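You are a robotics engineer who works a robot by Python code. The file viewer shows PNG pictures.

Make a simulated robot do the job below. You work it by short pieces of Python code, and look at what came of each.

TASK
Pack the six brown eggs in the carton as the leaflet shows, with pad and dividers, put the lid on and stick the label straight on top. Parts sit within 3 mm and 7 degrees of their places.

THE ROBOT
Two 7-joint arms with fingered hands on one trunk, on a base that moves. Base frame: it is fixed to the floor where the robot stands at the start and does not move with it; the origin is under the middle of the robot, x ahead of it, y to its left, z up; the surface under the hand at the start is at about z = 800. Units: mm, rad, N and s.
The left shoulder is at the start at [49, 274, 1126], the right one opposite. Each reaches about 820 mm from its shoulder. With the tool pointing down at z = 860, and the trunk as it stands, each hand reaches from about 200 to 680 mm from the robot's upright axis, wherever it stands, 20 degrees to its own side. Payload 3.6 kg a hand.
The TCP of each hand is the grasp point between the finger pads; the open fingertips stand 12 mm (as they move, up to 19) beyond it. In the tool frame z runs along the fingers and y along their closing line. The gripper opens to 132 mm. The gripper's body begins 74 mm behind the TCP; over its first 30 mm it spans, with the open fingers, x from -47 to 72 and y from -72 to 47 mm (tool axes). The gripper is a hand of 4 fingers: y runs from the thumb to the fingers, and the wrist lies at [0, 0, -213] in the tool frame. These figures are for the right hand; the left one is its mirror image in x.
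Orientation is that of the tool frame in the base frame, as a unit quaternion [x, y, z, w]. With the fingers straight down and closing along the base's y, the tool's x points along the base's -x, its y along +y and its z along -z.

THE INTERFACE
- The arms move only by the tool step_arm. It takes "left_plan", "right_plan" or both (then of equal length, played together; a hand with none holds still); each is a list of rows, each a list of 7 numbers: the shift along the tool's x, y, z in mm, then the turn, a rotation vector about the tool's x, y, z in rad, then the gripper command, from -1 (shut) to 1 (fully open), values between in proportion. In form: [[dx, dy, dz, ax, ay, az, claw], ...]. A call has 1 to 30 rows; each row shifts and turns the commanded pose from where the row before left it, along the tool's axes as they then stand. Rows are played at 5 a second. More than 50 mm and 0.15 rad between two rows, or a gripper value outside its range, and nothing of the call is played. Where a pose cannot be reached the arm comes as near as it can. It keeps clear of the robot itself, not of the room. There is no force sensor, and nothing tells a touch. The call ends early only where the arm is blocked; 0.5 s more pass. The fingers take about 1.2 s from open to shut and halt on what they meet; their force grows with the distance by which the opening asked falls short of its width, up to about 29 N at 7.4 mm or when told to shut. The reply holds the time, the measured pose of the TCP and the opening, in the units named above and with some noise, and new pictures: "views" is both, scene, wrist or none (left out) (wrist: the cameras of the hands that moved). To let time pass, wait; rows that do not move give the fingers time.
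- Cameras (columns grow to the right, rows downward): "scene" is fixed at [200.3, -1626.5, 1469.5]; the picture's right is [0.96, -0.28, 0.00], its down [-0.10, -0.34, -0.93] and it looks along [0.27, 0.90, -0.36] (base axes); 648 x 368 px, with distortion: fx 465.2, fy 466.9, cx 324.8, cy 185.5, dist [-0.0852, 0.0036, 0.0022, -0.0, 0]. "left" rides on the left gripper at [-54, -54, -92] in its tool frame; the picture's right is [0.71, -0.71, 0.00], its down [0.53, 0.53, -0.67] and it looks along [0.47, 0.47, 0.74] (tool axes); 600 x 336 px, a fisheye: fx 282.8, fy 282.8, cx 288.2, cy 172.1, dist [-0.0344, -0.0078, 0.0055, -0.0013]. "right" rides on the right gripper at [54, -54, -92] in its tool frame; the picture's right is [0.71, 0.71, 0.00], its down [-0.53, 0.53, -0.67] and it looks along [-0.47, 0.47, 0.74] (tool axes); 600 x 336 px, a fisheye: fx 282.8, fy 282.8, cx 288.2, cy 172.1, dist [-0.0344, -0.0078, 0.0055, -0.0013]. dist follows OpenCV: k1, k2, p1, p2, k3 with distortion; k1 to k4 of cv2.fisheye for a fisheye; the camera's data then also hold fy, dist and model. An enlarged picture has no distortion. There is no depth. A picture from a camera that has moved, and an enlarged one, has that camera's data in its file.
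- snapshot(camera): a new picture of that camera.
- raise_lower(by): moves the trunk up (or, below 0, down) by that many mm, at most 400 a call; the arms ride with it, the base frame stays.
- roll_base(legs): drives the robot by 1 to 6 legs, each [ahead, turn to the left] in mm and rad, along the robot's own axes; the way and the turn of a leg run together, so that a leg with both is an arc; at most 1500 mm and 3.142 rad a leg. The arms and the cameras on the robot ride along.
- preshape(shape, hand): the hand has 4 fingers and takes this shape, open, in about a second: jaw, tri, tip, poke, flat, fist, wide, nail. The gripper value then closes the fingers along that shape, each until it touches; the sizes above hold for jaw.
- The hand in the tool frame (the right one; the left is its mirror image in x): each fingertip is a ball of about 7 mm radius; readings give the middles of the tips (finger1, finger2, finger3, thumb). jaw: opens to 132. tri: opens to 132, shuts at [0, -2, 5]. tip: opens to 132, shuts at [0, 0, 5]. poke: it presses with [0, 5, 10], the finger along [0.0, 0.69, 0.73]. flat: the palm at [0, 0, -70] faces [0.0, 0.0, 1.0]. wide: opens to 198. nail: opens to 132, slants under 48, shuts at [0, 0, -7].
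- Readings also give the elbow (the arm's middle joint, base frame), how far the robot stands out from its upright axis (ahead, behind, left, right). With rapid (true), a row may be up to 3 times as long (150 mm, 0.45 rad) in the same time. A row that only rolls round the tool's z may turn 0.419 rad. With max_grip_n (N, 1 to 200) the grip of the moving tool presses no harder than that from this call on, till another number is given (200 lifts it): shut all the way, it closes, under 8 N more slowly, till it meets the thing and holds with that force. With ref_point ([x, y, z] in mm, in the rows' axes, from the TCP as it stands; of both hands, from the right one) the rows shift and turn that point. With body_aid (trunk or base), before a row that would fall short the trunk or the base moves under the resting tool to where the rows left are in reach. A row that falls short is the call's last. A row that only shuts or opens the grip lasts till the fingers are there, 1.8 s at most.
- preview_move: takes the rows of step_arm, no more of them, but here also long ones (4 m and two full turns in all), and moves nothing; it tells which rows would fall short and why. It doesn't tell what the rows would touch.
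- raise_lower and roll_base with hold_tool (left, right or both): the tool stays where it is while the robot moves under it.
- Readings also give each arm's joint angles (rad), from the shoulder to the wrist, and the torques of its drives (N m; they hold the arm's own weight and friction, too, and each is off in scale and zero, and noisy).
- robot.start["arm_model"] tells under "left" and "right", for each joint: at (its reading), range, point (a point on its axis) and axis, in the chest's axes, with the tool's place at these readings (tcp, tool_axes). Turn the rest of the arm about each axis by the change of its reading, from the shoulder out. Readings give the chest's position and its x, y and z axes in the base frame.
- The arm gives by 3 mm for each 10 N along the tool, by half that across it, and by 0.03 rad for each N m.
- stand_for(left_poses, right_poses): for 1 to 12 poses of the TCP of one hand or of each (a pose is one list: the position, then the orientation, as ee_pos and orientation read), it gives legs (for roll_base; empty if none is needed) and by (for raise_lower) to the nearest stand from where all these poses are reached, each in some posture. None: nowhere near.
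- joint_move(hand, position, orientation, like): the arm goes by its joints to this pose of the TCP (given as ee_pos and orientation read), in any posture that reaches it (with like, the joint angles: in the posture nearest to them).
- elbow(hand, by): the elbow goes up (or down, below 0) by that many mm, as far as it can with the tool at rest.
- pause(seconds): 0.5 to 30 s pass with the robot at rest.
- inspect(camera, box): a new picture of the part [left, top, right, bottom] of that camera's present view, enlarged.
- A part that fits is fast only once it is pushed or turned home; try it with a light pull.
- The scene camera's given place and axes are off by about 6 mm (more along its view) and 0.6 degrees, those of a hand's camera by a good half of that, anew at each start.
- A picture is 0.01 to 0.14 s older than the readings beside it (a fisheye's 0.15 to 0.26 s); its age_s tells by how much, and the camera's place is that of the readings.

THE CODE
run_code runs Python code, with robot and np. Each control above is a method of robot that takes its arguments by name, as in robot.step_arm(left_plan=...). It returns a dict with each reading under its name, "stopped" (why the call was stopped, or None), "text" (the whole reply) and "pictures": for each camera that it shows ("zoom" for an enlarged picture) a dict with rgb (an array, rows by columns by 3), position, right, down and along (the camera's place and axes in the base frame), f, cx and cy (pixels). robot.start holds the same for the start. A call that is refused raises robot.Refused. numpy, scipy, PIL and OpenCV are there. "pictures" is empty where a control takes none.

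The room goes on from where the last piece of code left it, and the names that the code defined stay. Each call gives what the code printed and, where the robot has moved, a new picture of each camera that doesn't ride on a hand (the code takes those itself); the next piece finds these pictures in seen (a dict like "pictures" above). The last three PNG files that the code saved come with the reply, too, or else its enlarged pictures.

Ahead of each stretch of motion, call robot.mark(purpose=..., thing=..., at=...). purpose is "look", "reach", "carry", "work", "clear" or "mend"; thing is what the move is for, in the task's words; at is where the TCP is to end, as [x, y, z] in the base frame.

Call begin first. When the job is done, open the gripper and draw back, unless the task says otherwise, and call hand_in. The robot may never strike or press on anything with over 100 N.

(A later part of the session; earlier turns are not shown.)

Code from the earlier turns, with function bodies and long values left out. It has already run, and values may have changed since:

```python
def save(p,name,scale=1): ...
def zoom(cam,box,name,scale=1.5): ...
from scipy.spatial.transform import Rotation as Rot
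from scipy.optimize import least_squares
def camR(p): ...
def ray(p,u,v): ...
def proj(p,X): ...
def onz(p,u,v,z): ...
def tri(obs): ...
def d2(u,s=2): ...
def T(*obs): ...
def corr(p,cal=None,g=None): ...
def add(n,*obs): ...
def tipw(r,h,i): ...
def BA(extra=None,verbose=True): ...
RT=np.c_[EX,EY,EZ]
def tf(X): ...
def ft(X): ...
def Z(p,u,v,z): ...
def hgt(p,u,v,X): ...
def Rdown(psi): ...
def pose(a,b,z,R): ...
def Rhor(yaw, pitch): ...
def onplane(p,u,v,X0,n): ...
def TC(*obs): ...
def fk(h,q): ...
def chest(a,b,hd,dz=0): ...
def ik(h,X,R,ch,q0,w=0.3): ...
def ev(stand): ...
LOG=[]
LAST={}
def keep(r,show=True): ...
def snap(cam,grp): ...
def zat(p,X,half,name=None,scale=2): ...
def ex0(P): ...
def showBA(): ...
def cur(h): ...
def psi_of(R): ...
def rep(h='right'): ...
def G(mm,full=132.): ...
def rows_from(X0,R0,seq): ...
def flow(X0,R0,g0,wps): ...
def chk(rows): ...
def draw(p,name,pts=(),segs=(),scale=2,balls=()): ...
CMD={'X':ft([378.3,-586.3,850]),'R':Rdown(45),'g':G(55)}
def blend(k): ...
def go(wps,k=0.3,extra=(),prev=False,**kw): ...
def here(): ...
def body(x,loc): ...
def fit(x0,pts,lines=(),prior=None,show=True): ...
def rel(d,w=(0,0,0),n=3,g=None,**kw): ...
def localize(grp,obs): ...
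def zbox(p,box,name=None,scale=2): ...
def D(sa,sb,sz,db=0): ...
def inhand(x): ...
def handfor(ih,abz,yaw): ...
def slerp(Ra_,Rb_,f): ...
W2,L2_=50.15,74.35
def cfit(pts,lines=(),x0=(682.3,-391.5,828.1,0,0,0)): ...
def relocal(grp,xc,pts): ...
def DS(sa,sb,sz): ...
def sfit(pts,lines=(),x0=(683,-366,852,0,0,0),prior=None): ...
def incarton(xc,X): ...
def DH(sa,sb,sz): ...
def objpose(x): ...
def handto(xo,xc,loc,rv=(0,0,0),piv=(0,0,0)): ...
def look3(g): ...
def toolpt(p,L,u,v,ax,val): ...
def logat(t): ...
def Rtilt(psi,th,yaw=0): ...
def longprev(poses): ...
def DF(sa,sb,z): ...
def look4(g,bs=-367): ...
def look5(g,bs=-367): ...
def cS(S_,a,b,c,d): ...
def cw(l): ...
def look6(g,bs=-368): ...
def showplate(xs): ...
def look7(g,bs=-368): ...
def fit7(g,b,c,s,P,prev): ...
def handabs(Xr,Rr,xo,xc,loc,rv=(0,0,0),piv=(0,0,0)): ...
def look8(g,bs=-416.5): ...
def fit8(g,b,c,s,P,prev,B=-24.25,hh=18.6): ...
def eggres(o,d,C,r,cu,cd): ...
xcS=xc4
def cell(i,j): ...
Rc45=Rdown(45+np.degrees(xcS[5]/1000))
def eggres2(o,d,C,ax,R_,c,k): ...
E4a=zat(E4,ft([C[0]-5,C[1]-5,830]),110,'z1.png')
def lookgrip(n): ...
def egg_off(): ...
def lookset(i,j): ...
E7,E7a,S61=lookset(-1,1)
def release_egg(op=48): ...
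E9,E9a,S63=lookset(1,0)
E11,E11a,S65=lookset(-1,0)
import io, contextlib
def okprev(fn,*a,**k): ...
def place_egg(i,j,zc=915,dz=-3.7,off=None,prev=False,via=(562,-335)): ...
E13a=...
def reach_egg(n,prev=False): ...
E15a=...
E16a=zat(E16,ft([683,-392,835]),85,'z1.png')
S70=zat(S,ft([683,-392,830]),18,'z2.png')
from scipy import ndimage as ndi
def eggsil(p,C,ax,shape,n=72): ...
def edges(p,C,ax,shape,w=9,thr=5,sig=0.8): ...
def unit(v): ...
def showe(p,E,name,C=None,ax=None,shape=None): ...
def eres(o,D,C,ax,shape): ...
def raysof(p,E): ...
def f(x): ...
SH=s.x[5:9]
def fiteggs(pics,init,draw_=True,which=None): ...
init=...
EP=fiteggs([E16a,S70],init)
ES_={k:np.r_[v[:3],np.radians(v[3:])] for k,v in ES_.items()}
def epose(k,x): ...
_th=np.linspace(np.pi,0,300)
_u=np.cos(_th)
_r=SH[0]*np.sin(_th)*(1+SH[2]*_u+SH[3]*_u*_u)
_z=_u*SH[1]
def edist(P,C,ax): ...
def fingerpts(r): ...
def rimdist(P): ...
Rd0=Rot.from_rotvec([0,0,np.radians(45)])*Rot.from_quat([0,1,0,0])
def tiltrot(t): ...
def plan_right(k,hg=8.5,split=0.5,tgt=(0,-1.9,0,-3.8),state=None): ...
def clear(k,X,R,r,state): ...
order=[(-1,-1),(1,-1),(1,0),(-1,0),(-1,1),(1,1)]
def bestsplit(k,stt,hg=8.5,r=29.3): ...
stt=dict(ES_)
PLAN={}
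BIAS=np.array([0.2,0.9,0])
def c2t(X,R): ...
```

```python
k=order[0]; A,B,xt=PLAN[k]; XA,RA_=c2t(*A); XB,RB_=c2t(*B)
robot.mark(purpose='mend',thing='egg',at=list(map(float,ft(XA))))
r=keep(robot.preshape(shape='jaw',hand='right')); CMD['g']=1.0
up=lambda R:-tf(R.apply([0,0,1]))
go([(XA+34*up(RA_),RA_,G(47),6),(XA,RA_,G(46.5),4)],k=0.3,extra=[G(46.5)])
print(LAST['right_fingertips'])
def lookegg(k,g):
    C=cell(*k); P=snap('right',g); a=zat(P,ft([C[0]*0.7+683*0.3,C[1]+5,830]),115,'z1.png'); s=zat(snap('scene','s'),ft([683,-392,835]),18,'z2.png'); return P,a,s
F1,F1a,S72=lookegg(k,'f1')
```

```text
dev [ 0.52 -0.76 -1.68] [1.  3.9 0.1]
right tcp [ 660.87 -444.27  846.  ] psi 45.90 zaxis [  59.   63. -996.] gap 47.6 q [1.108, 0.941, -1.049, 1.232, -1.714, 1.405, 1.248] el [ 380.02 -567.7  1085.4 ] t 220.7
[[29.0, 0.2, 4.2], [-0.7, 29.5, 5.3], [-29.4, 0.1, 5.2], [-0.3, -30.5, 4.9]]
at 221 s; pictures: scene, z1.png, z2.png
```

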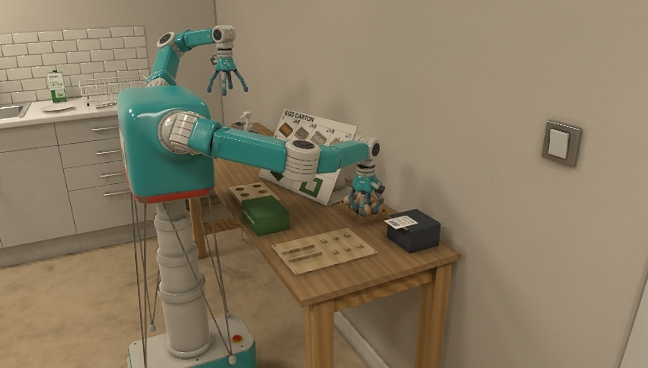

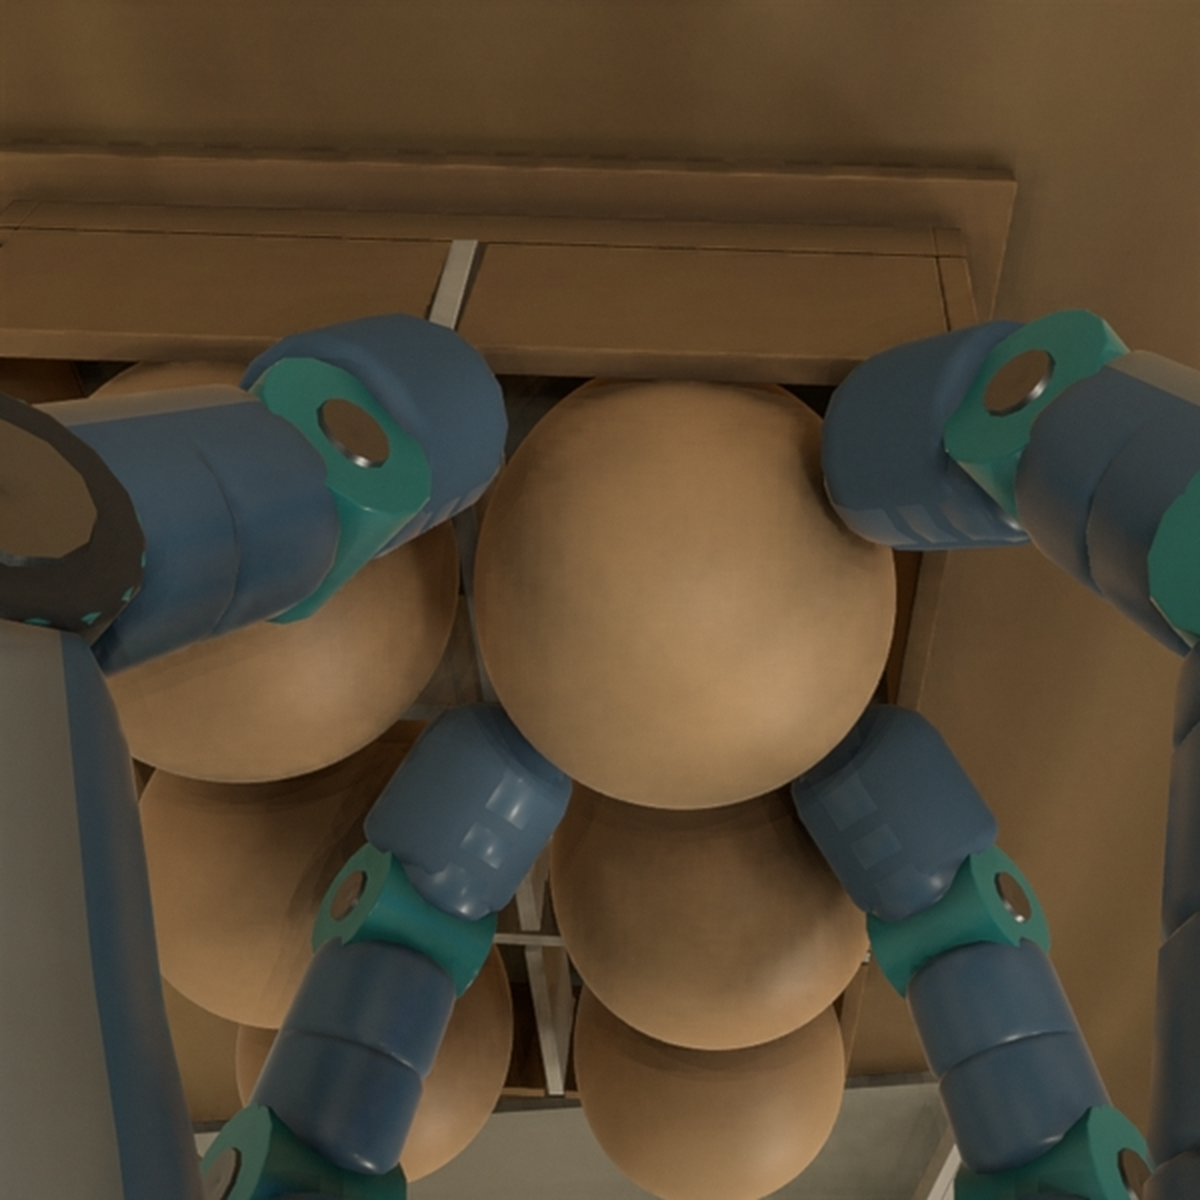

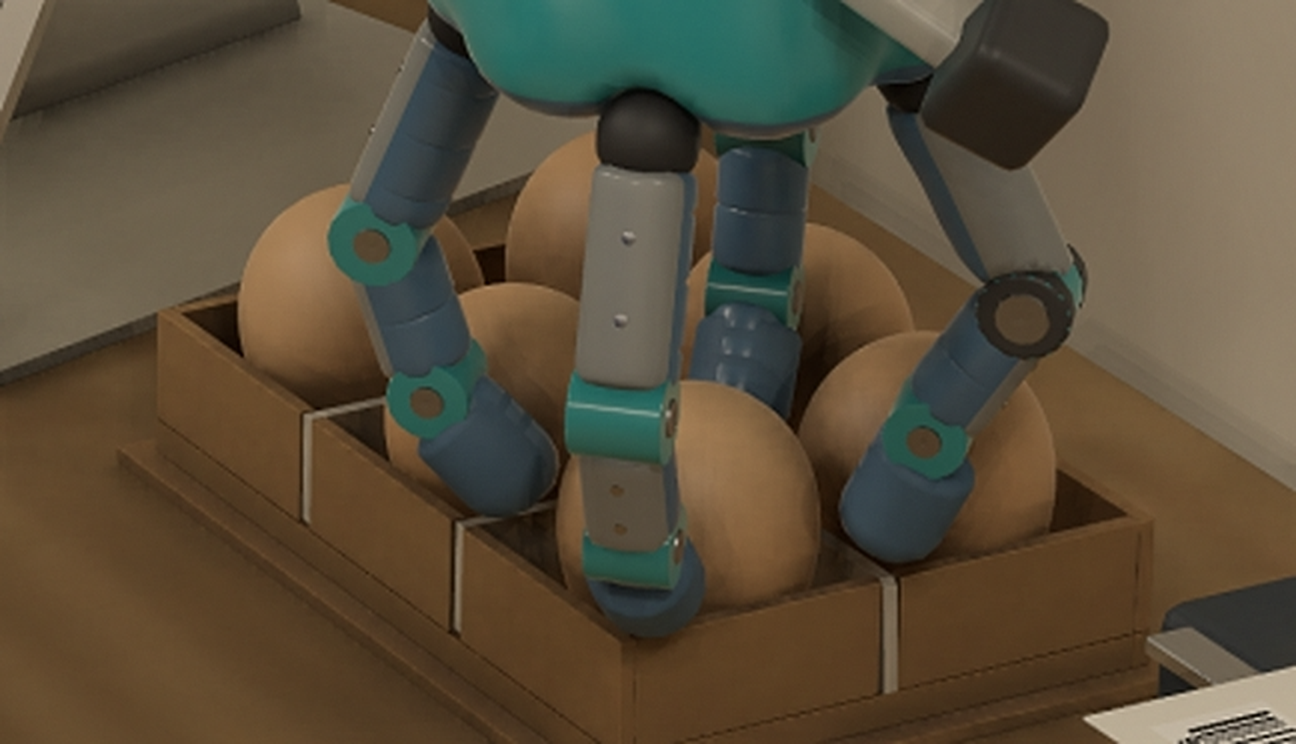

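```python
def egg_in_hand(pic,k,x,show=None,st=2.5):
    X,R=cur('right'); C0,e0=epose(k,x); Rc_=Rot.from_matrix(RT)*Rot.from_rotvec([0,0,xcS[5]/1000])
    y=np.r_[body(xcS,C0+4.8*e0)+ft(BIAS*0.5),x[3],x[4]]
    pose=lambda y:(y[:3]-4.8*unit(Rc_.apply([y[3],y[4],1])),unit(Rc_.apply([y[3],y[4],1])))
    tips=[tipw(LAST,'right',i) for i in range(4)]
    for it in range(3):
        e=edges(pic,*pose(y),SH[:3],w=[14,6,3][it],thr=1.5); o,D=raysof(pic,e); ok=np.ones(len(e),bool)
        for T_ in (tips[0],tips[3]):
            ok&=np.linalg.norm(np.cross(D,T_-o),axis=1)>12
        P=o+(D@(y[:3]-o))[:,None]*D; Pc=np.array([incarton(xcS,q_) for q_ in P]); oc=incarton(xcS,o); f_=(0-Pc[:,2])/(oc[2]-Pc[:,2]); Q=Pc+f_[:,None]*(oc-Pc)
        ok&=(Pc[:,2]>3)|(Q[:,1]-48.5*k[1]>-21.0)
        s=least_squares(lambda y:np.r_[eres(o,D[ok],*pose(y),SH)/.12,(y[3:]-x[3:])/np.radians(st)],y,loss='cauchy',x_scale=[1,1,1,.05,.05]); y=s.x
    if show: showe(pic,e[ok],show,*pose(y),SH[:3])
    Ut=R.inv().apply(y[:3]-X); print('U in tool',Ut.round(2),'tilt',np.degrees(y[3:]).round(1),'n',ok.sum(),'res %.2f'%(np.median(np.abs(s.fun))*.12))
    return Ut,y
Ut,y=egg_in_hand(F1a,k,ES_[k],'z1.png')
# same measure on the pictures of gripped eggs, for the camera's bias
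LAST0=dict(LAST)
for pic,kk,tt in ((E4a,(1,1),146.5),(E7a,(-1,1),159.1),(E9a,(1,0),172.1),(E11a,(-1,0),185.7),(E13a,(1,-1),199.3),(E15a,(-1,-1),213.4)):
    l=[l for l in LOG if l['t']==tt][0]; LAST.clear(); LAST.update(l)
    u_,_=egg_in_hand(pic,kk,np.array([.8,.3,1.5,-.11,-.105])); t=np.array(l['right_fingertips']); print('   minus tips',(u_-[(t[0,0]+t[2,0])/2,(t[1,1]+t[3,1])/2,0]).round(2))
LAST.clear(); LAST.update(LAST0)
```

```text
U in tool [ 1.89 -0.45 12.8 ] tilt [-8.2 -8. ] n 35 res 0.02
U in tool [ 0.84 -0.48 10.17] tilt [-5.8 -5.8] n 36 res 0.04
   minus tips [ 0.34 -0.08 10.17]
U in tool [ 1.29 -1.63  8.44] tilt [-6.8 -5.8] n 42 res 0.04
   minus tips [ 0.54 -1.88  8.44]
U in tool [ 0.15 -2.47  8.84] tilt [-6.5 -5.4] n 39 res 0.03
   minus tips [ 0.25 -1.82  8.84]
U in tool [-0.79 -1.99 10.25] tilt [-5.7 -5.6] n 40 res 0.03
   minus tips [ 0.11 -1.09 10.25]
U in tool [ 0.62 -0.5   9.17] tilt [-5.6 -6.7] n 36 res 0.04
   minus tips [ 0.02 -0.65  9.17]
U in tool [-0.37 -0.72  9.12] tilt [-5.1 -5. ] n 40 res 0.04
   minus tips [ 1.73 -0.62  9.12]
at 221 s; pictures: z1.png
```

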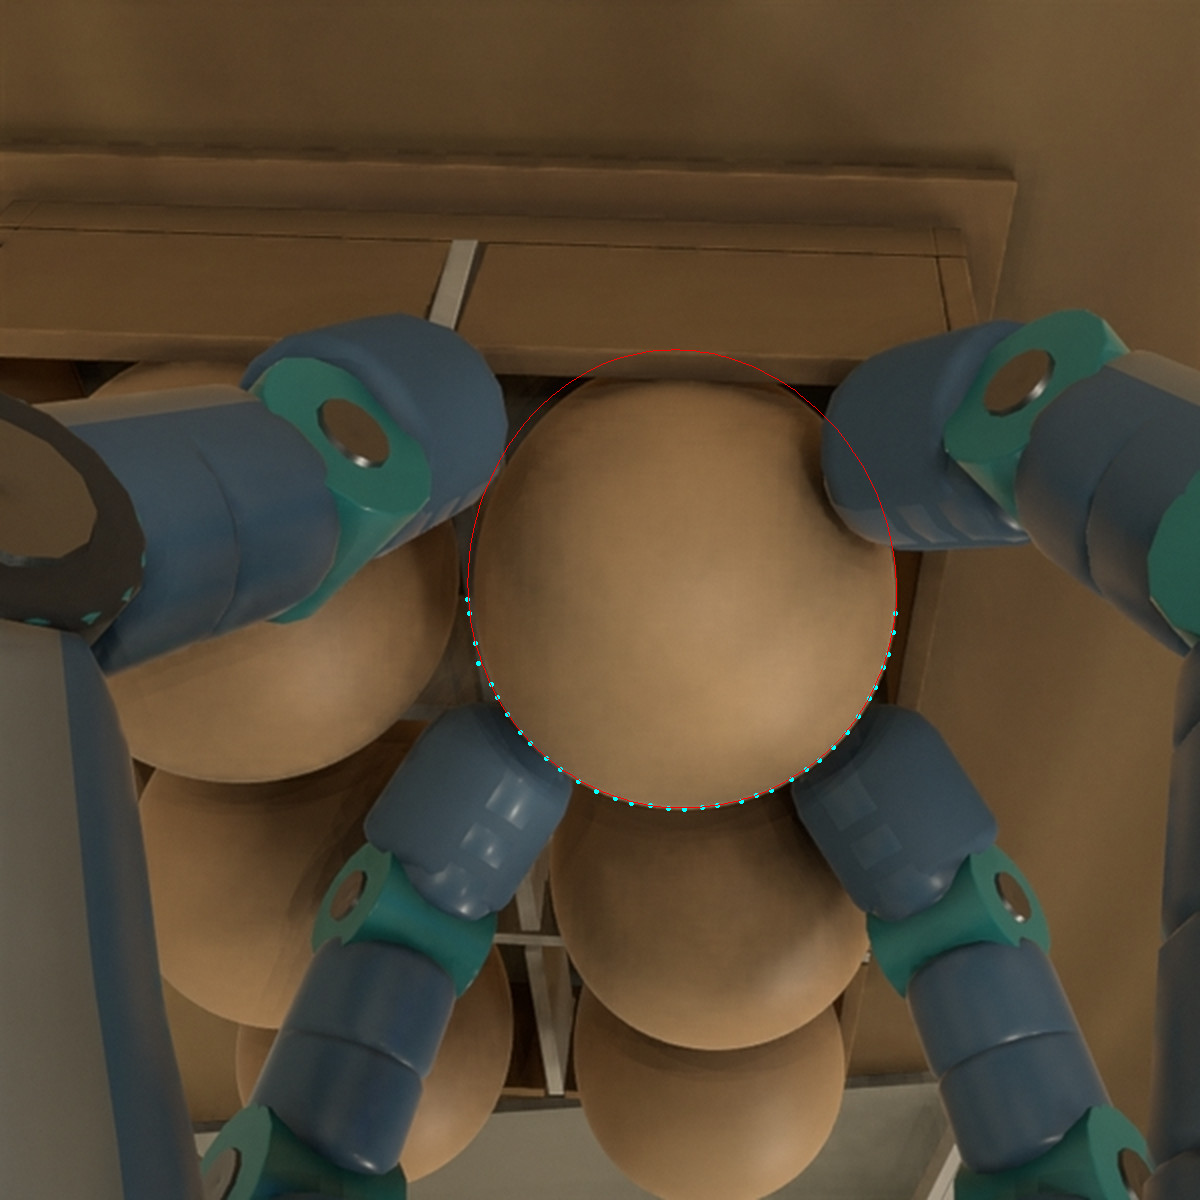

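```python
def right_egg(k,shift,xnow=None,tgt=(0,-1.9,0,-3.8),dz=0.0):
    x=ES_[k] if xnow is None else np.r_[xnow[:3],np.radians(xnow[3:])]
    H=here()+np.array(shift,float); R_=CMD['R']; Rc_=Rot.from_matrix(RT)*Rot.from_rotvec([0,0,xcS[5]/1000])
    xt=np.array([tgt[0],tgt[1],1.85,*np.radians(tgt[2:])]); dth=xt[3:]-x[3:]
    C,e=epose(k,x); n=up(R_); Ct=H-13.5*n-4.8*tf(Rc_.apply(e))      # egg centre in the commanded frame
    dC=tf(Rc_.apply([xt[0]-x[0],xt[1]-x[1],0]))+[0,0,17.3*(np.cos(np.hypot(*xt[3:]))-np.cos(np.hypot(*x[3:])))+dz]
    def at(f,lift):
        dR=Rc_*tiltrot(dth*f)*Rc_.inv(); return Ct+f*dC+[0,0,lift]+tf(dR.apply(ft(H-Ct))),dR*R_
    X1,R1=at(0.5,1.6); X2,R2=at(1,0.9); X3,R3=at(1,0)
    robot.mark(purpose='mend',thing='egg',at=list(map(float,ft(X3))))
    if np.linalg.norm(shift)>0.2: go([(H,R_,CMD['g'],1)],k=0,extra=[-1,-1],max_grip_n=5)
    else: go([],k=0,extra=[-1,-1],max_grip_n=5)
    print(LAST['right_fingertips'])
    go([(H+[0,0,1.2],R_,-1,1),(X1,R1,-1,2),(X2,R2,-1,2),(X3,R3,-1,1)],k=0,extra=[-1]); print(LAST['right_fingertips'])
    return xt
xt=right_egg(k,[-1.3,0.5,0.3],xnow=[1.0,-2.04,1.4,-5.8,-8.2])
F2,F2a,S73=lookegg(k,'f2')
```

```text
dev [ 0.65  1.28 -0.28] [0.7 2.7 0.1]
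right tcp [ 659.86 -441.96  847.2 ] psi 45.90 zaxis [  59.   63. -996.] gap 36.4 q [1.107, 0.944, -1.049, 1.243, -1.714, 1.407, 1.255] el [ 379.38 -565.56 1091.8 ] t 222.1
[[23.9, -0.2, 4.7], [0.2, 22.6, 5.1], [-25.4, -0.5, 5.1], [0.3, -25.1, 5.1]]
dev [-0.71  0.73 -1.21] [ 3.9 -1.7  0.6]
right tcp [ 659.32 -440.96  846.6 ] psi 45.88 zaxis [ -36.  -12. -999.] gap 36.4 q [1.175, 0.864, -1.1, 1.119, -1.721, 1.515, 1.234] el [ 397.14 -538.42 1095.2 ] t 223.6
[[23.9, -0.2, 4.7], [0.2, 22.6, 5.1], [-25.4, -0.5, 5.1], [0.3, -25.1, 5.1]]
at 224 s; pictures: scene, z1.png, z2.png
```

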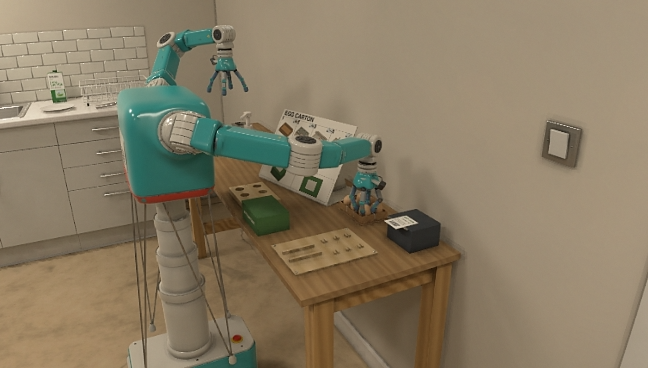

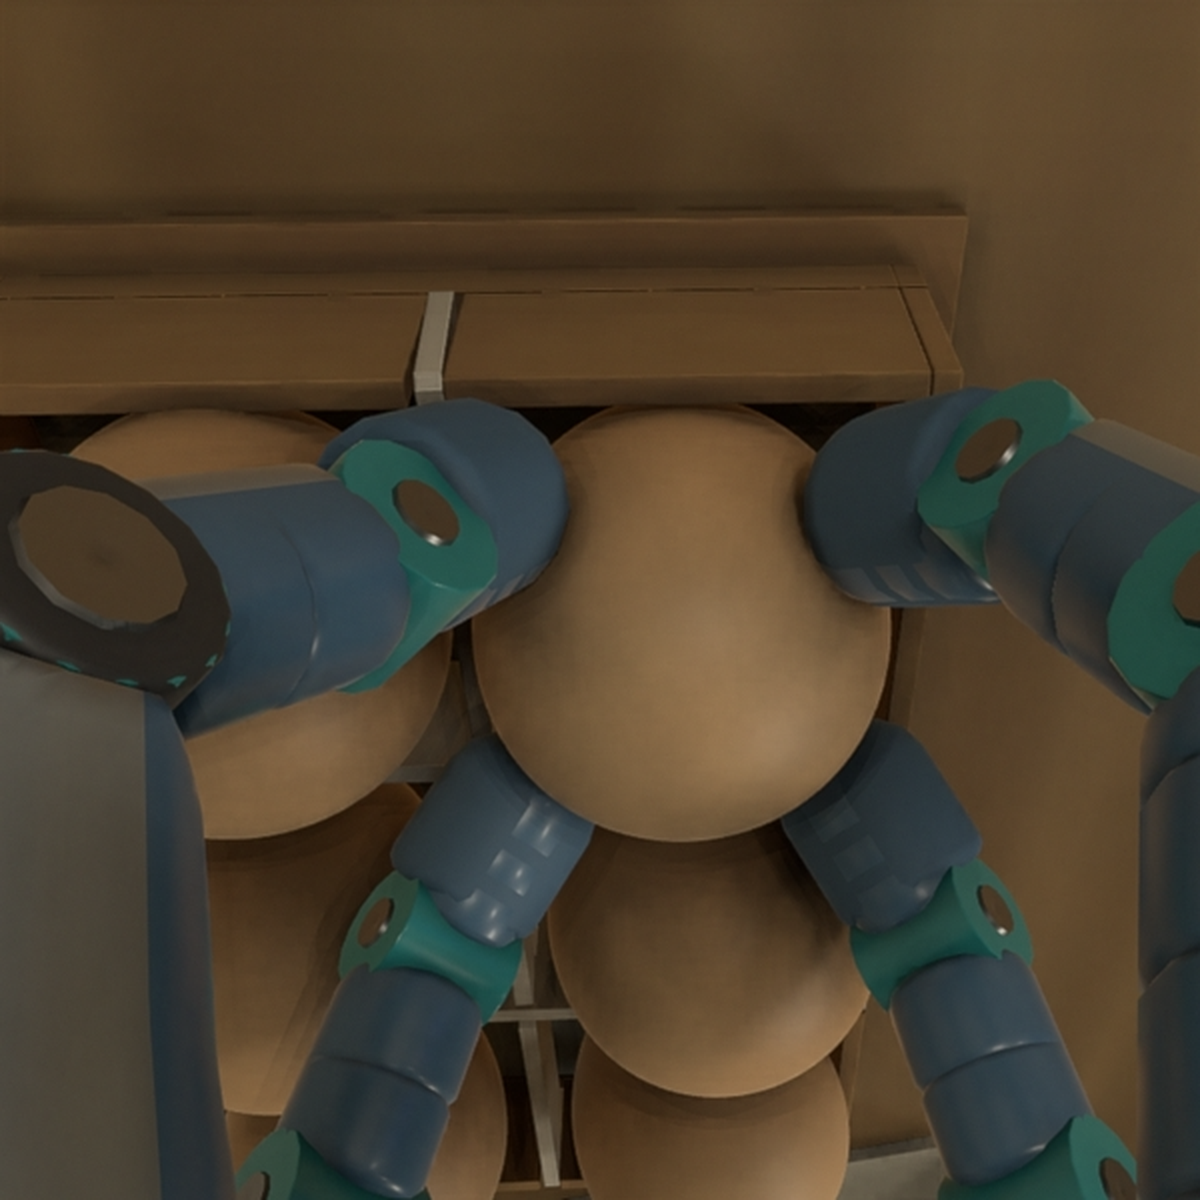

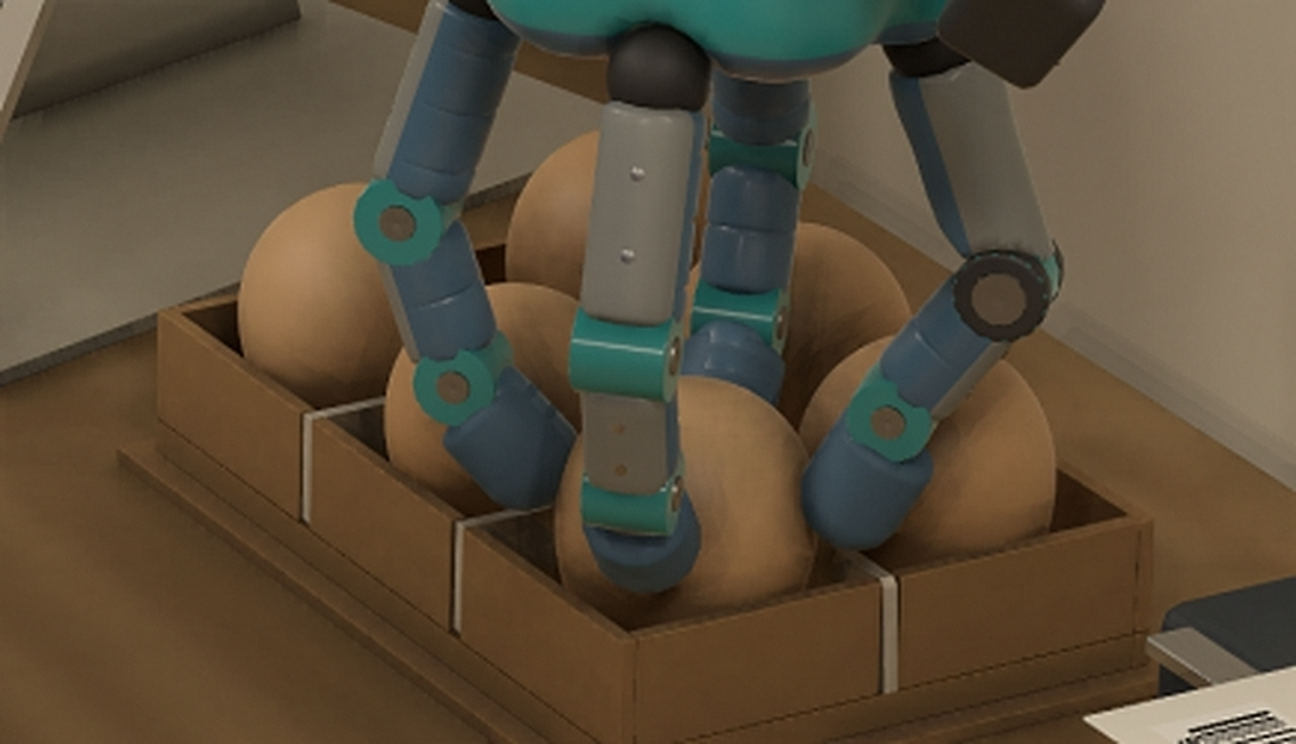

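```python
def next_egg(k,op=46.5,release=True):
    if release:
        robot.mark(purpose='clear',thing='egg',at=list(map(float,CMD['X'])))
        go([],k=0,extra=[G(45)]); t=np.array(LAST['right_fingertips']); rad=np.hypot(t[:,0],t[:,1]); print('radii',rad)
        if rad.min()<27: return False
    A,B,xt=PLAN[k]; XA,RA_=c2t(*A); H=here(); R_=CMD['R']
    robot.mark(purpose='mend',thing='egg',at=list(map(float,ft(XA))))
    P1=H+24*up(R_); P3=XA+24*up(RA_); P2=(P1+P3)/2; P2[2]=879
    go([(P1,R_,G(op),3),(P2,slerp(R_,RA_,0.5),G(op),2),(P3,RA_,G(op),2),(XA,RA_,G(op),4)],k=0.3,extra=[G(op)]); print(LAST['right_fingertips']); return True
ES_[k]=xt+[0,-.4,0,0,-.015]
k=order[1]
next_egg(k)
F3,F3a,S74=lookegg(k,'f3')
```

```text
dev [-0.05 -0.7  -1.21] [ 3.9 -1.7  0.6]
right tcp [ 659.99 -442.39  846.6 ] psi 45.88 zaxis [ -36.  -12. -999.] gap 44.8 q [1.173, 0.864, -1.1, 1.119, -1.721, 1.513, 1.234] el [ 396.77 -541.1  1093.7 ] t 224.9
radii [29.1 28.8 29.3 28.7]
dev [-0.17 -0.04 -0.29] [1.7 2.8 0.1]
right tcp [ 703.98 -442.8   847.  ] psi 45.83 zaxis [  76.   31. -997.] gap 45.9 q [1.196, 0.799, -1.079, 0.951, -1.742, 1.395, 1.127] el [ 409.   -521.72 1093.  ] t 227.7
[[30.4, 0.5, 6.0], [0.3, 28.8, 6.3], [-29.3, -0.3, 5.0], [0.5, -30.0, 4.5]]
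at 228 s; pictures: scene, z1.png, z2.png
```

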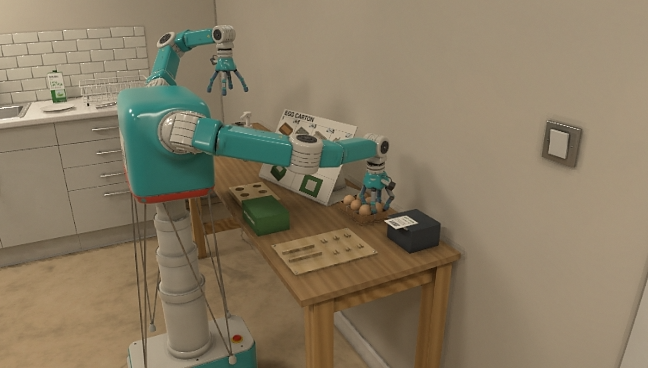

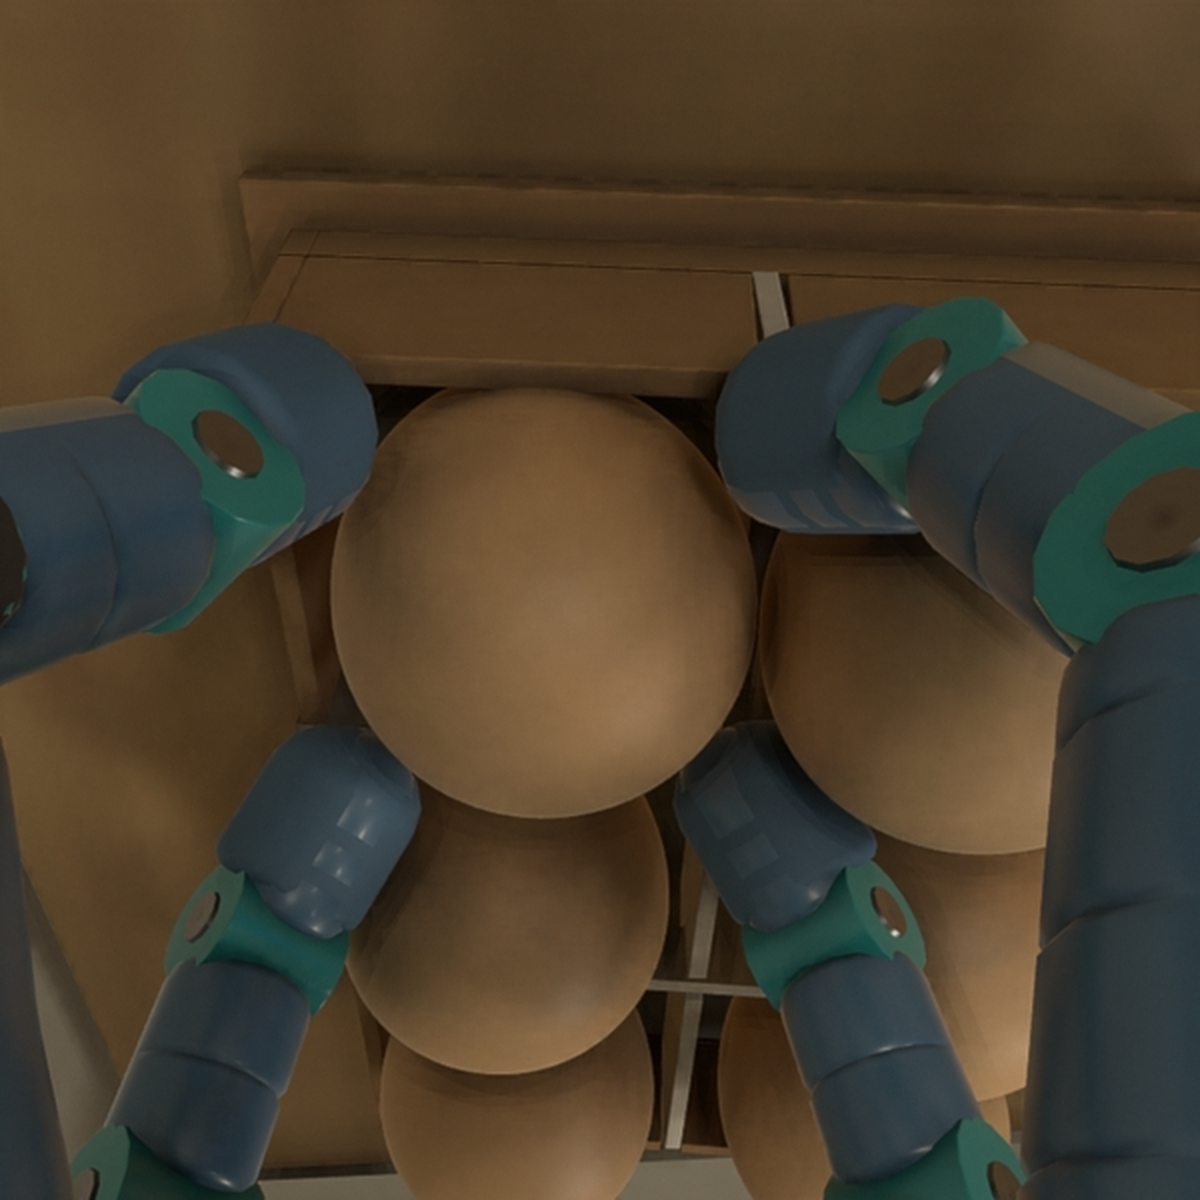

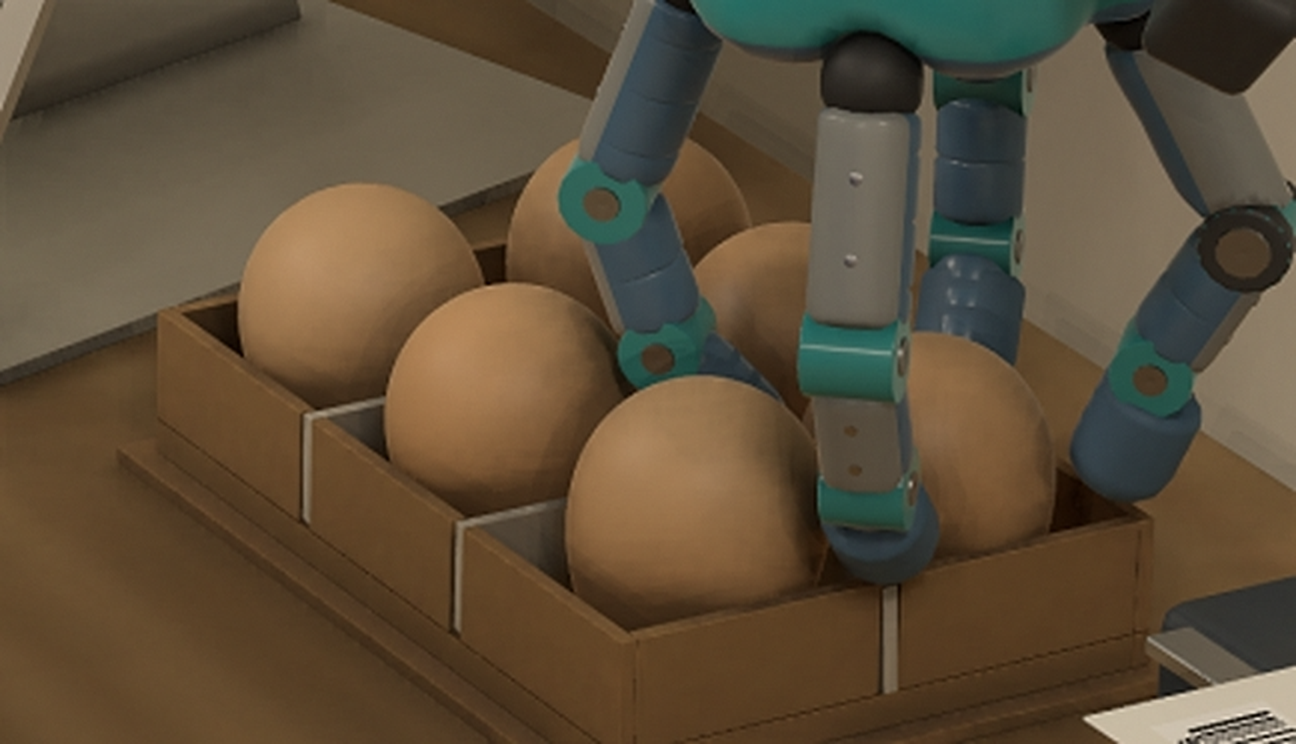

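```python
def loc_pic(g,pts): relocal(g,xcS,pts)
loc_pic('f3',[(F3a,280,254,[W2,-L2_,-19.8]),(F3a,768,272,[0,-L2_,-19.8]),(F3a,753,272,[1.7,-L2_,-19.8]),(F3a,788,273,[-1.7,-L2_,-19.8]),(F3a,672,1148,[0,L2_-1,0]),(F3a,703,987,[0,24.25,0])][:1]+[(F3a,753,272,[1.7,-L2_,-19.8]),(F3a,788,273,[-1.7,-L2_,-19.8]),(F3a,672,1148,[0,L2_-1,0]),(F3a,695,988,[0,24.25,0])])
def manfit(k,obs,x0,st=3.0,sz=0.5):
    RR=[ray(corr(p),d2(u),d2(v)) for p,u,v in obs]; Rc_=Rot.from_matrix(RT)*Rot.from_rotvec([0,0,xcS[5]/1000])
    def f(x):
        C,e=epose(k,x); return np.r_[[eres(o,unit(d)[None],body(xcS,C),Rc_.apply(e),SH)[0]/.15 for o,d in RR],(x[3:]-x0[3:])/np.radians(st),(x[2]-(1.85-17.3*(1-np.cos(np.hypot(*x[3:])))))/sz]
    s=least_squares(f,x0,loss='soft_l1',x_scale=[1,1,1,.05,.05]); x=s.x
    print(k,'off',x[:3].round(2),'tilt',np.degrees(x[3:]).round(1),(s.fun[:-3]*.15).round(2)); return x
x=manfit((-1,-1),[(S74,565,520),(S74,700,376),(S74,606,416),(S74,785,408),(S74,575,583),(F3a,760,620),(F3a,975,855),(F3a,815,782)],np.array([2,-2.3,1.8,.05,-.06]))
x=manfit((1,-1),[(F3a,331,595),(F3a,756,605),(F3a,545,818),(F3a,395,758),(F3a,695,755),(S74,1057,472),(S74,927,332),(S74,1020,372)],ES_[(1,-1)])
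ES2=fiteggs([F3a,S74],{**ES_,(-1,-1):np.array([2,-2.3,1.8,.05,-.06])},which=[(-1,-1),(-1,0),(-1,1)])
```

```text
loc [ 0.02 -1.22 -0.01 -0.66 -0.21  0.44] [-0.7  0.2  0.5 -0.3  0.  -0.2  0.3 -0.2 -0.   0.1]
(-1, -1) off [ 2.55 -2.1   1.09] tilt [ 1.5 -3.3] [ 0.33  0.02 -0.01 -0.02 -0.11 -0.02 -0.24  0.1 ]
(1, -1) off [-2.28 -2.62  0.94] tilt [-10.5 -10.6] [-0.31 -0.1  -0.09  0.01 -0.05 -0.08  0.05  0.08]
(-1, -1) off [ 3.07 -0.02  1.77] |3.1| tilt deg [ -2.4 -22.3] |22.4| sd [2.  4.3] at hole [4.  8.5] [20, 39] res 0.08
(-1, 0) off [0.08 2.85 1.88] |2.9| tilt deg [-24.7 -51.4] |57.1| sd [ 5.4 13.3] at hole [ 9.6 22.6] [4, 31] res 0.05
(-1, 1) off [-1.26 -1.33  0.76] |1.8| tilt deg [-14.6 -14.1] |20.3| sd [0.9 3.4] at hole [4.1 3.8] [13, 36] res 0.07
at 228 s; pictures: z1.png, z2.png
```

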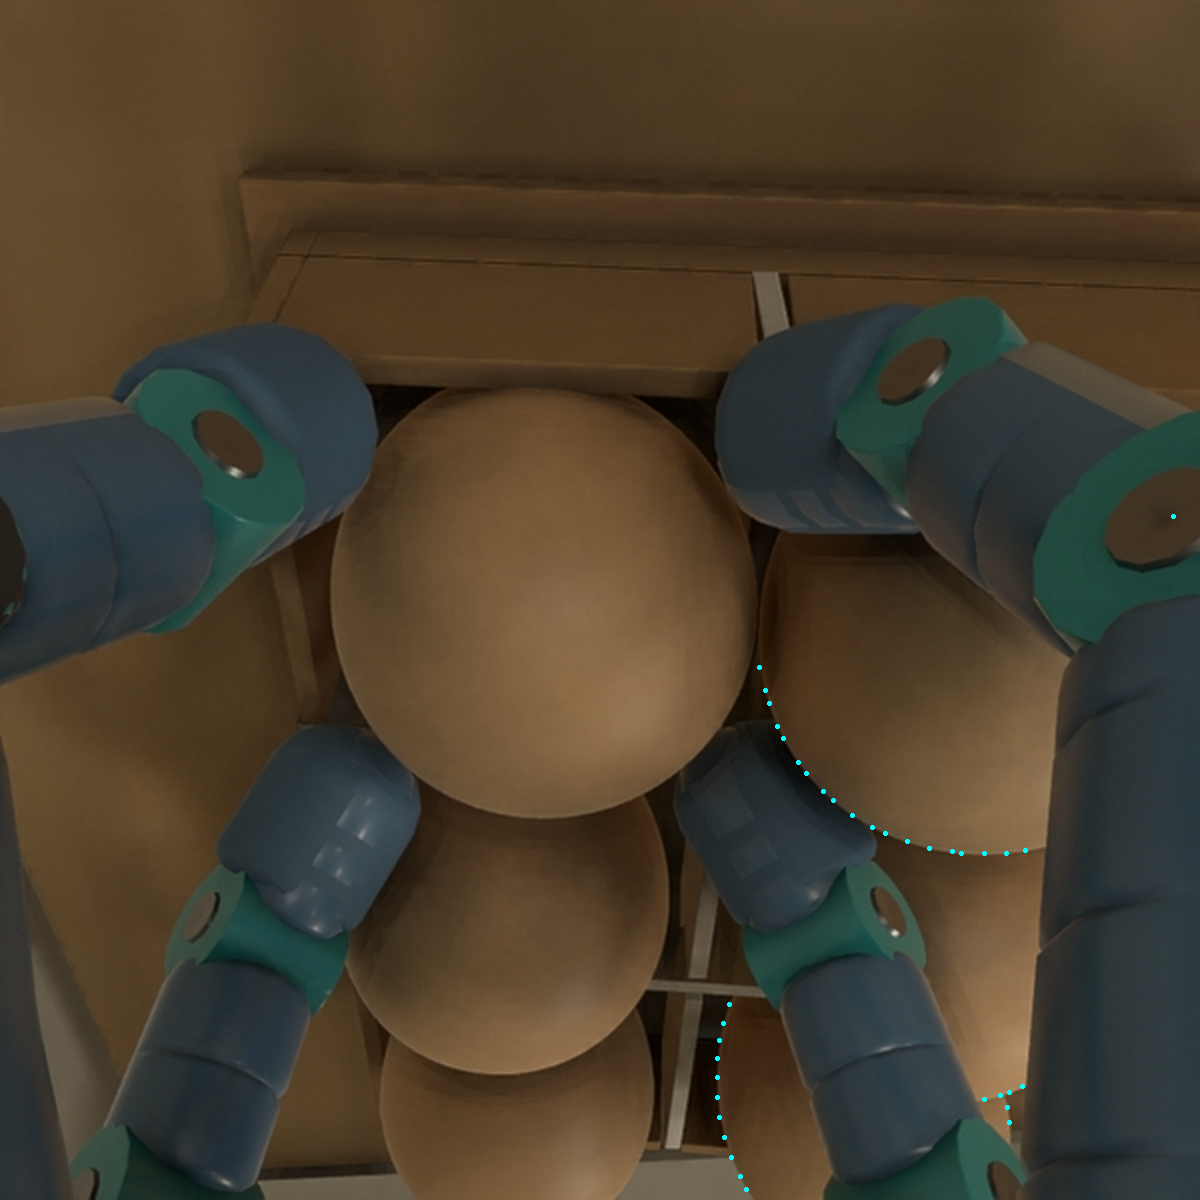

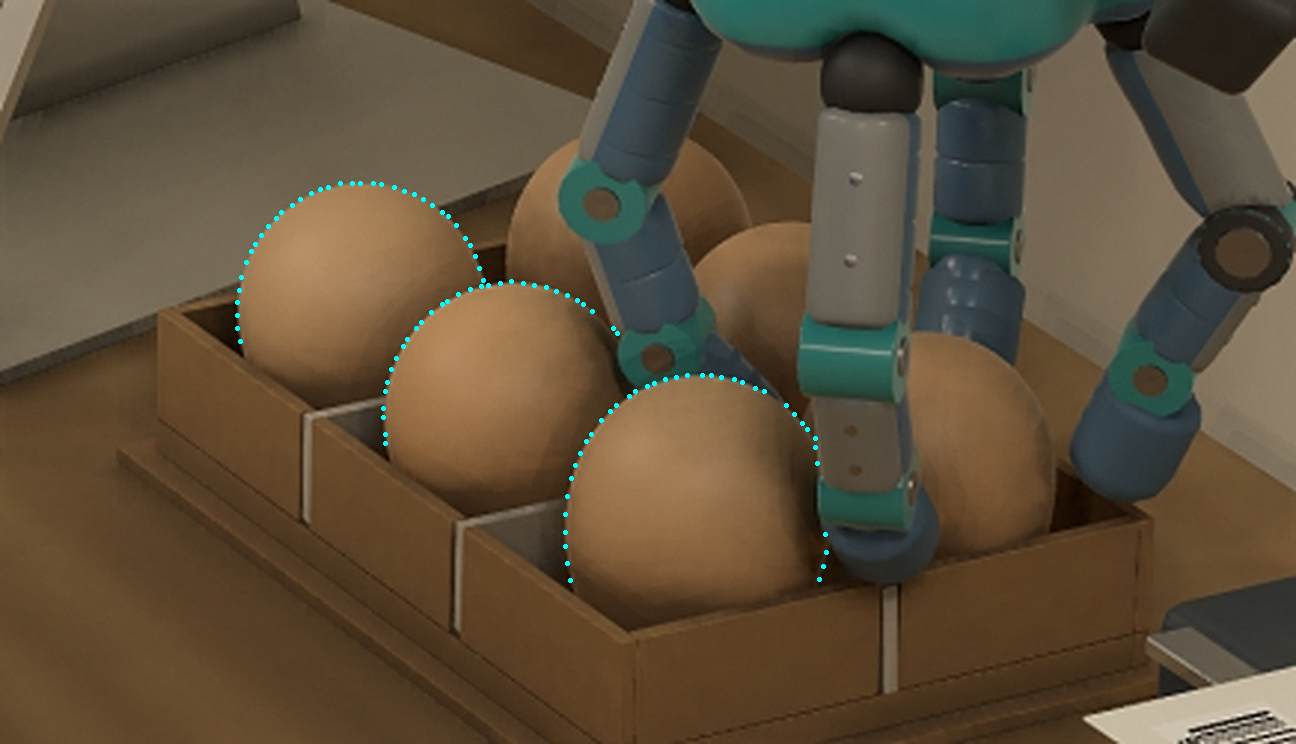

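```python
Rc_=Rot.from_matrix(RT)*Rot.from_rotvec([0,0,xcS[5]/1000])
def wpose(k,x):
    C,e=epose(k,x); return body(xcS,C),Rc_.apply(e)
def vis_edges(p,k,x,state,w=4,n=144,tipsw=()):
    C,ax=wpose(k,x); U,N=eggsil(p,C,ax,SH[:3],n); im=p['rgb'].astype(float); im=np.stack([ndi.gaussian_filter(im[...,i],0.8) for i in range(3)],-1); out=[]; t=np.arange(-w,w+.01,.1)
    for u,nn in zip(U,N):
        xy=u+t[:,None]*nn
        if (xy<1).any() or xy[:,0].max()>im.shape[1]-2 or xy[:,1].max()>im.shape[0]-2: continue
        pr=np.stack([ndi.map_coordinates(im[...,i],[xy[:,1],xy[:,0]],order=2) for i in range(3)],-1); g=np.linalg.norm(np.gradient(pr,0.1,axis=0),axis=1); i=g.argmax()
        if g[i]>1.5 and 2<i<len(t)-3: out.append(xy[i])
    e=np.array(out); o,D=raysof(p,e); P=o+(D@(C-o))[:,None]*D; ok=np.ones(len(e),bool)
    for k2 in state:
        if k2==k: continue
        C2,ax2=wpose(k2,state[k2])
        if np.linalg.norm(C2-o)<np.linalg.norm(C-o): ok&=eres(o,D,C2,ax2,SH)>0.8
    Pc=np.array([incarton(xcS,q_) for q_ in P]); oc=incarton(xcS,o); f_=(0-Pc[:,2])/(oc[2]-Pc[:,2]); Q=Pc+f_[:,None]*(oc-Pc)
    ok&=(Pc[:,2]>1.5)|((np.abs(Q[:,0]-24.25*k[0])<22.0)&(np.abs(Q[:,1]-48.5*k[1])<22.0))
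    for T_ in tipsw: ok&=np.linalg.norm(np.cross(D,T_-o),axis=1)>11
    return e[ok],o,D[ok]
def single(p,k,x0,state,w=4):
    x=np.r_[x0,0]
    for it in range(2):
        e,o,D=vis_edges(p,k,x[:5],state,w=w-it)
        s=least_squares(lambda x:np.r_[(eres(o,D,*wpose(k,x),SH)-x[5])/.08,(x[3:5]-x0[3:])/np.radians(6),(x[:3]-x0[:3])/1.0,x[5]/.15],x,loss='soft_l1',x_scale=[1,1,1,.05,.05,.1]); x=s.x
    Cv=np.linalg.pinv(s.jac.T@s.jac)[3:5,3:5]; d=Rc_.inv().apply(D.mean(0))[:2]; d=unit(d); l=np.array([d[1],-d[0]])
    return x,l,d,np.degrees(x[3:5]@l),np.degrees(np.sqrt(l@Cv@l)),np.degrees(x[3:5]@d),np.degrees(np.sqrt(d@Cv@d)),len(e)
for k_ in EP:
    for p,nm_ in ((E16a,'hand'),(S70,'scene')):
        o_=single(p,k_,EP[k_],EP); print(k_,nm_,'l',o_[1].round(2),'lat %.1f+-%.1f depth %.1f+-%.1f n%d'%o_[3:],'bias %.2f'%o_[0][5])
```

```text
(1, -1) hand l [ 0.79 -0.62] lat -6.5+-0.8 depth -15.0+-1.0 n110 bias -0.01
(1, -1) scene l [ 0.82 -0.57] lat -6.5+-0.9 depth -17.0+-3.7 n72 bias 0.01
(-1, -1) hand l [ 1.   -0.09] lat -4.7+-0.6 depth -7.1+-0.8 n130 bias -0.03
(-1, -1) scene l [ 0.84 -0.54] lat 1.3+-0.5 depth -13.7+-3.3 n87 bias 0.06
(1, 0) hand l [ 0.9  -0.43] lat 1.1+-0.4 depth -12.2+-0.4 n121 bias -0.01
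(1, 0) scene l [ 0.83 -0.55] lat 4.5+-1.3 depth -12.7+-4.4 n69 bias 0.19
(-1, 0) hand l [ 1.   -0.03] lat -11.0+-0.4 depth -10.7+-0.5 n115 bias -0.04
(-1, 0) scene l [ 0.85 -0.52] lat -0.4+-1.7 depth -29.3+-7.1 n72 bias 0.03
(1, 1) hand l [ 0.95 -0.31] lat -0.6+-0.4 depth -12.7+-0.5 n110 bias -0.05
(1, 1) scene l [ 0.84 -0.54] lat 1.3+-1.2 depth -17.5+-5.3 n68 bias 0.16
(-1, 1) hand l [ 1.   -0.02] lat -12.8+-0.3 depth -11.0+-0.5 n107 bias -0.03
(-1, 1) scene l [ 0.86 -0.51] lat -5.9+-1.2 depth -19.3+-5.4 n72 bias 0.14
at 228 s; pictures: none, as the robot has not moved
```

```python
stt=dict(EP); stt[(-1,-1)]=np.array([2.5,-2.0,1.6,.08,-.02])
S75=zat(snap('scene','s'),ft([662,-441,838]),9)
for p in (S74,S75):
    x0=stt[(-1,-1)]; x=np.r_[x0,0]; k_=(-1,-1)
    for it in range(2):
        e,o,D=vis_edges(p,k_,x[:5],stt,w=5-it)
        uu=proj(corr(p),wpose(k_,x[:5])[0])[0]; sc=p['f']/1470
        ok=~((e[:,0]>uu[0]+15*sc)&(e[:,1]>uu[1]-18*sc)&(e[:,1]<uu[1]-1.5*sc))
        s=least_squares(lambda x:np.r_[(eres(o,D[ok],*wpose(k_,x),SH)-x[5])/.08,(x[3:5]-x0[3:])/np.radians(4),(x[:3]-x0[:3])/0.7,x[5]/.15],x,loss='soft_l1',x_scale=[1,1,1,.05,.05,.1]); x=s.x
    print(x[:3].round(2),np.degrees(x[3:5]).round(1),'lat',np.degrees(x[3:5]@[.84,-.54]),x[5])
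showe(S75,e[ok],'z1.png',*wpose(k_,x[:5]),SH[:3])
```

```text
[ 2.18 -2.05  1.24] [ 3.9 -6.3] lat 6.683010726034779 0.17076448671811553
[ 2.27 -1.93  1.57] [  1.6 -10.8] lat 7.185478952037186 0.1398137879854211
at 228 s; pictures: z1.png
```

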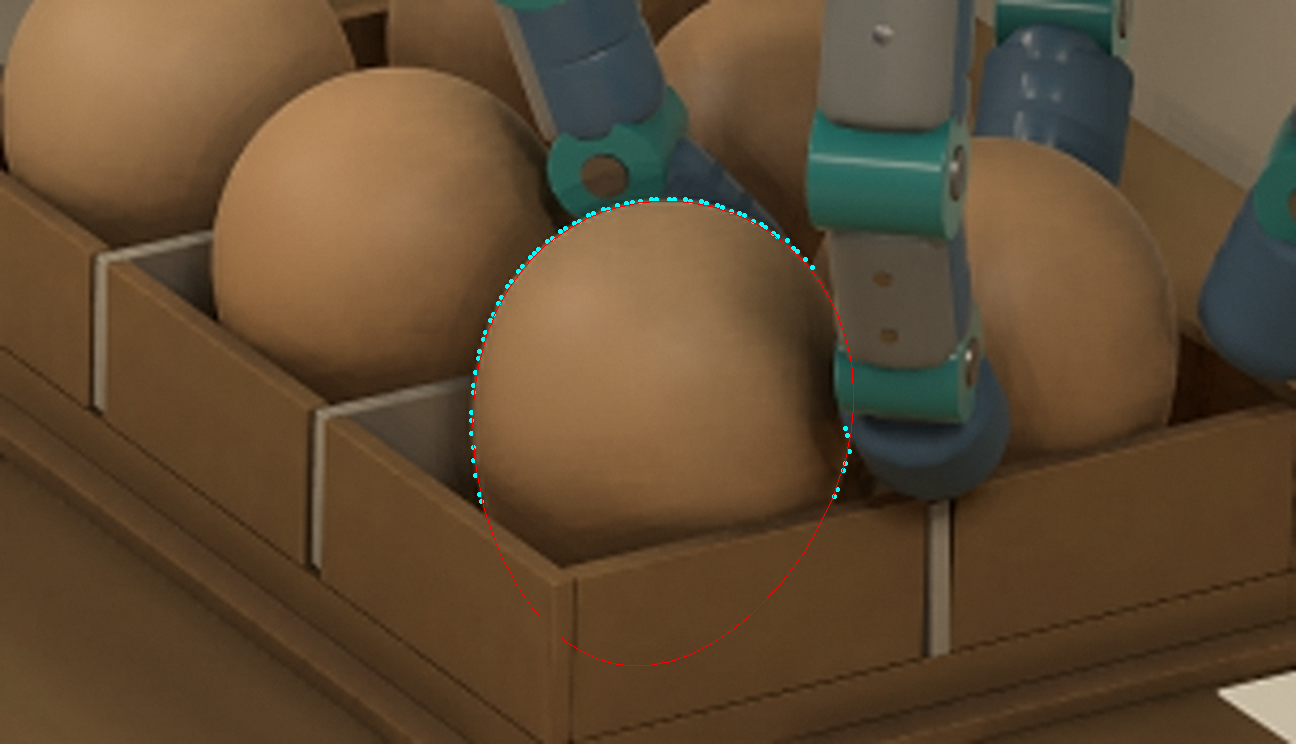

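```python
ES_[(-1,-1)]=np.array([2.4,-2.1,1.6,.09,-.05])
for k_,t_ in {(1,-1):(-13.8,-8.2),(1,0):(-4,-11.8),(-1,0):(-11.3,-10.5),(1,1):(-4.5,-12),(-1,1):(-13,-10.5)}.items(): ES_[k_][3:]=np.radians(t_)
def tg(k): return (-0.1,ES_[k][1]-0.1,-0.5,-5.3)
def plan_right2(k,hg=8.5,split=0.5,state=None): return plan_right(k,hg=hg,split=split,tgt=tg(k),state=state)
def bestsplit(k,stt,hg=8.5,r=29.3):
    best=None
    for sp_ in np.arange(0.1,1.01,0.05):
        A,B,xt=plan_right2(k,hg=hg,split=sp_,state=stt); c=np.array(clear(k,*A,r,stt)+clear(k,*B,r,stt)); m=min(c[:,0].min(),c[:,1].min()-1.5)
        if best is None or m>best[0]: best=(m,sp_,A,B,xt)
    return best
k=(1,-1)
xt=right_egg(k,[0.2,0.4,0.3],tgt=tg(k))
F4,F4a,S76=lookegg(k,'f4')
```

```text
dev [-0.7   0.86 -0.9 ] [3.7 0.7 0.1]
right tcp [ 703.59 -441.51  846.6 ] psi 45.83 zaxis [  77.   33. -996.] gap 36.8 q [1.196, 0.799, -1.079, 0.953, -1.742, 1.395, 1.129] el [ 409.   -521.72 1093.  ] t 229.1
[[25.1, -0.6, 4.7], [-0.4, 23.7, 4.8], [-24.1, 0.6, 4.7], [-0.6, -25.1, 5.0]]
dev [-2.94  1.15 -0.14] [  8.3 -38.5   0.3]
right tcp [ 707.67 -440.3   848.  ] psi 45.66 zaxis [-114.  -16. -993.] gap 36.8 q [1.377, 0.483, -1.173, 0.262, -1.681, 1.546, 0.801] el [ 449.96 -415.6  1104.5 ] t 231.1
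[[25.1, -0.6, 4.7], [-0.4, 23.7, 4.8], [-24.1, 0.6, 4.7], [-0.6, -25.1, 5.0]]
at 231 s; pictures: scene, z1.png, z2.png
```

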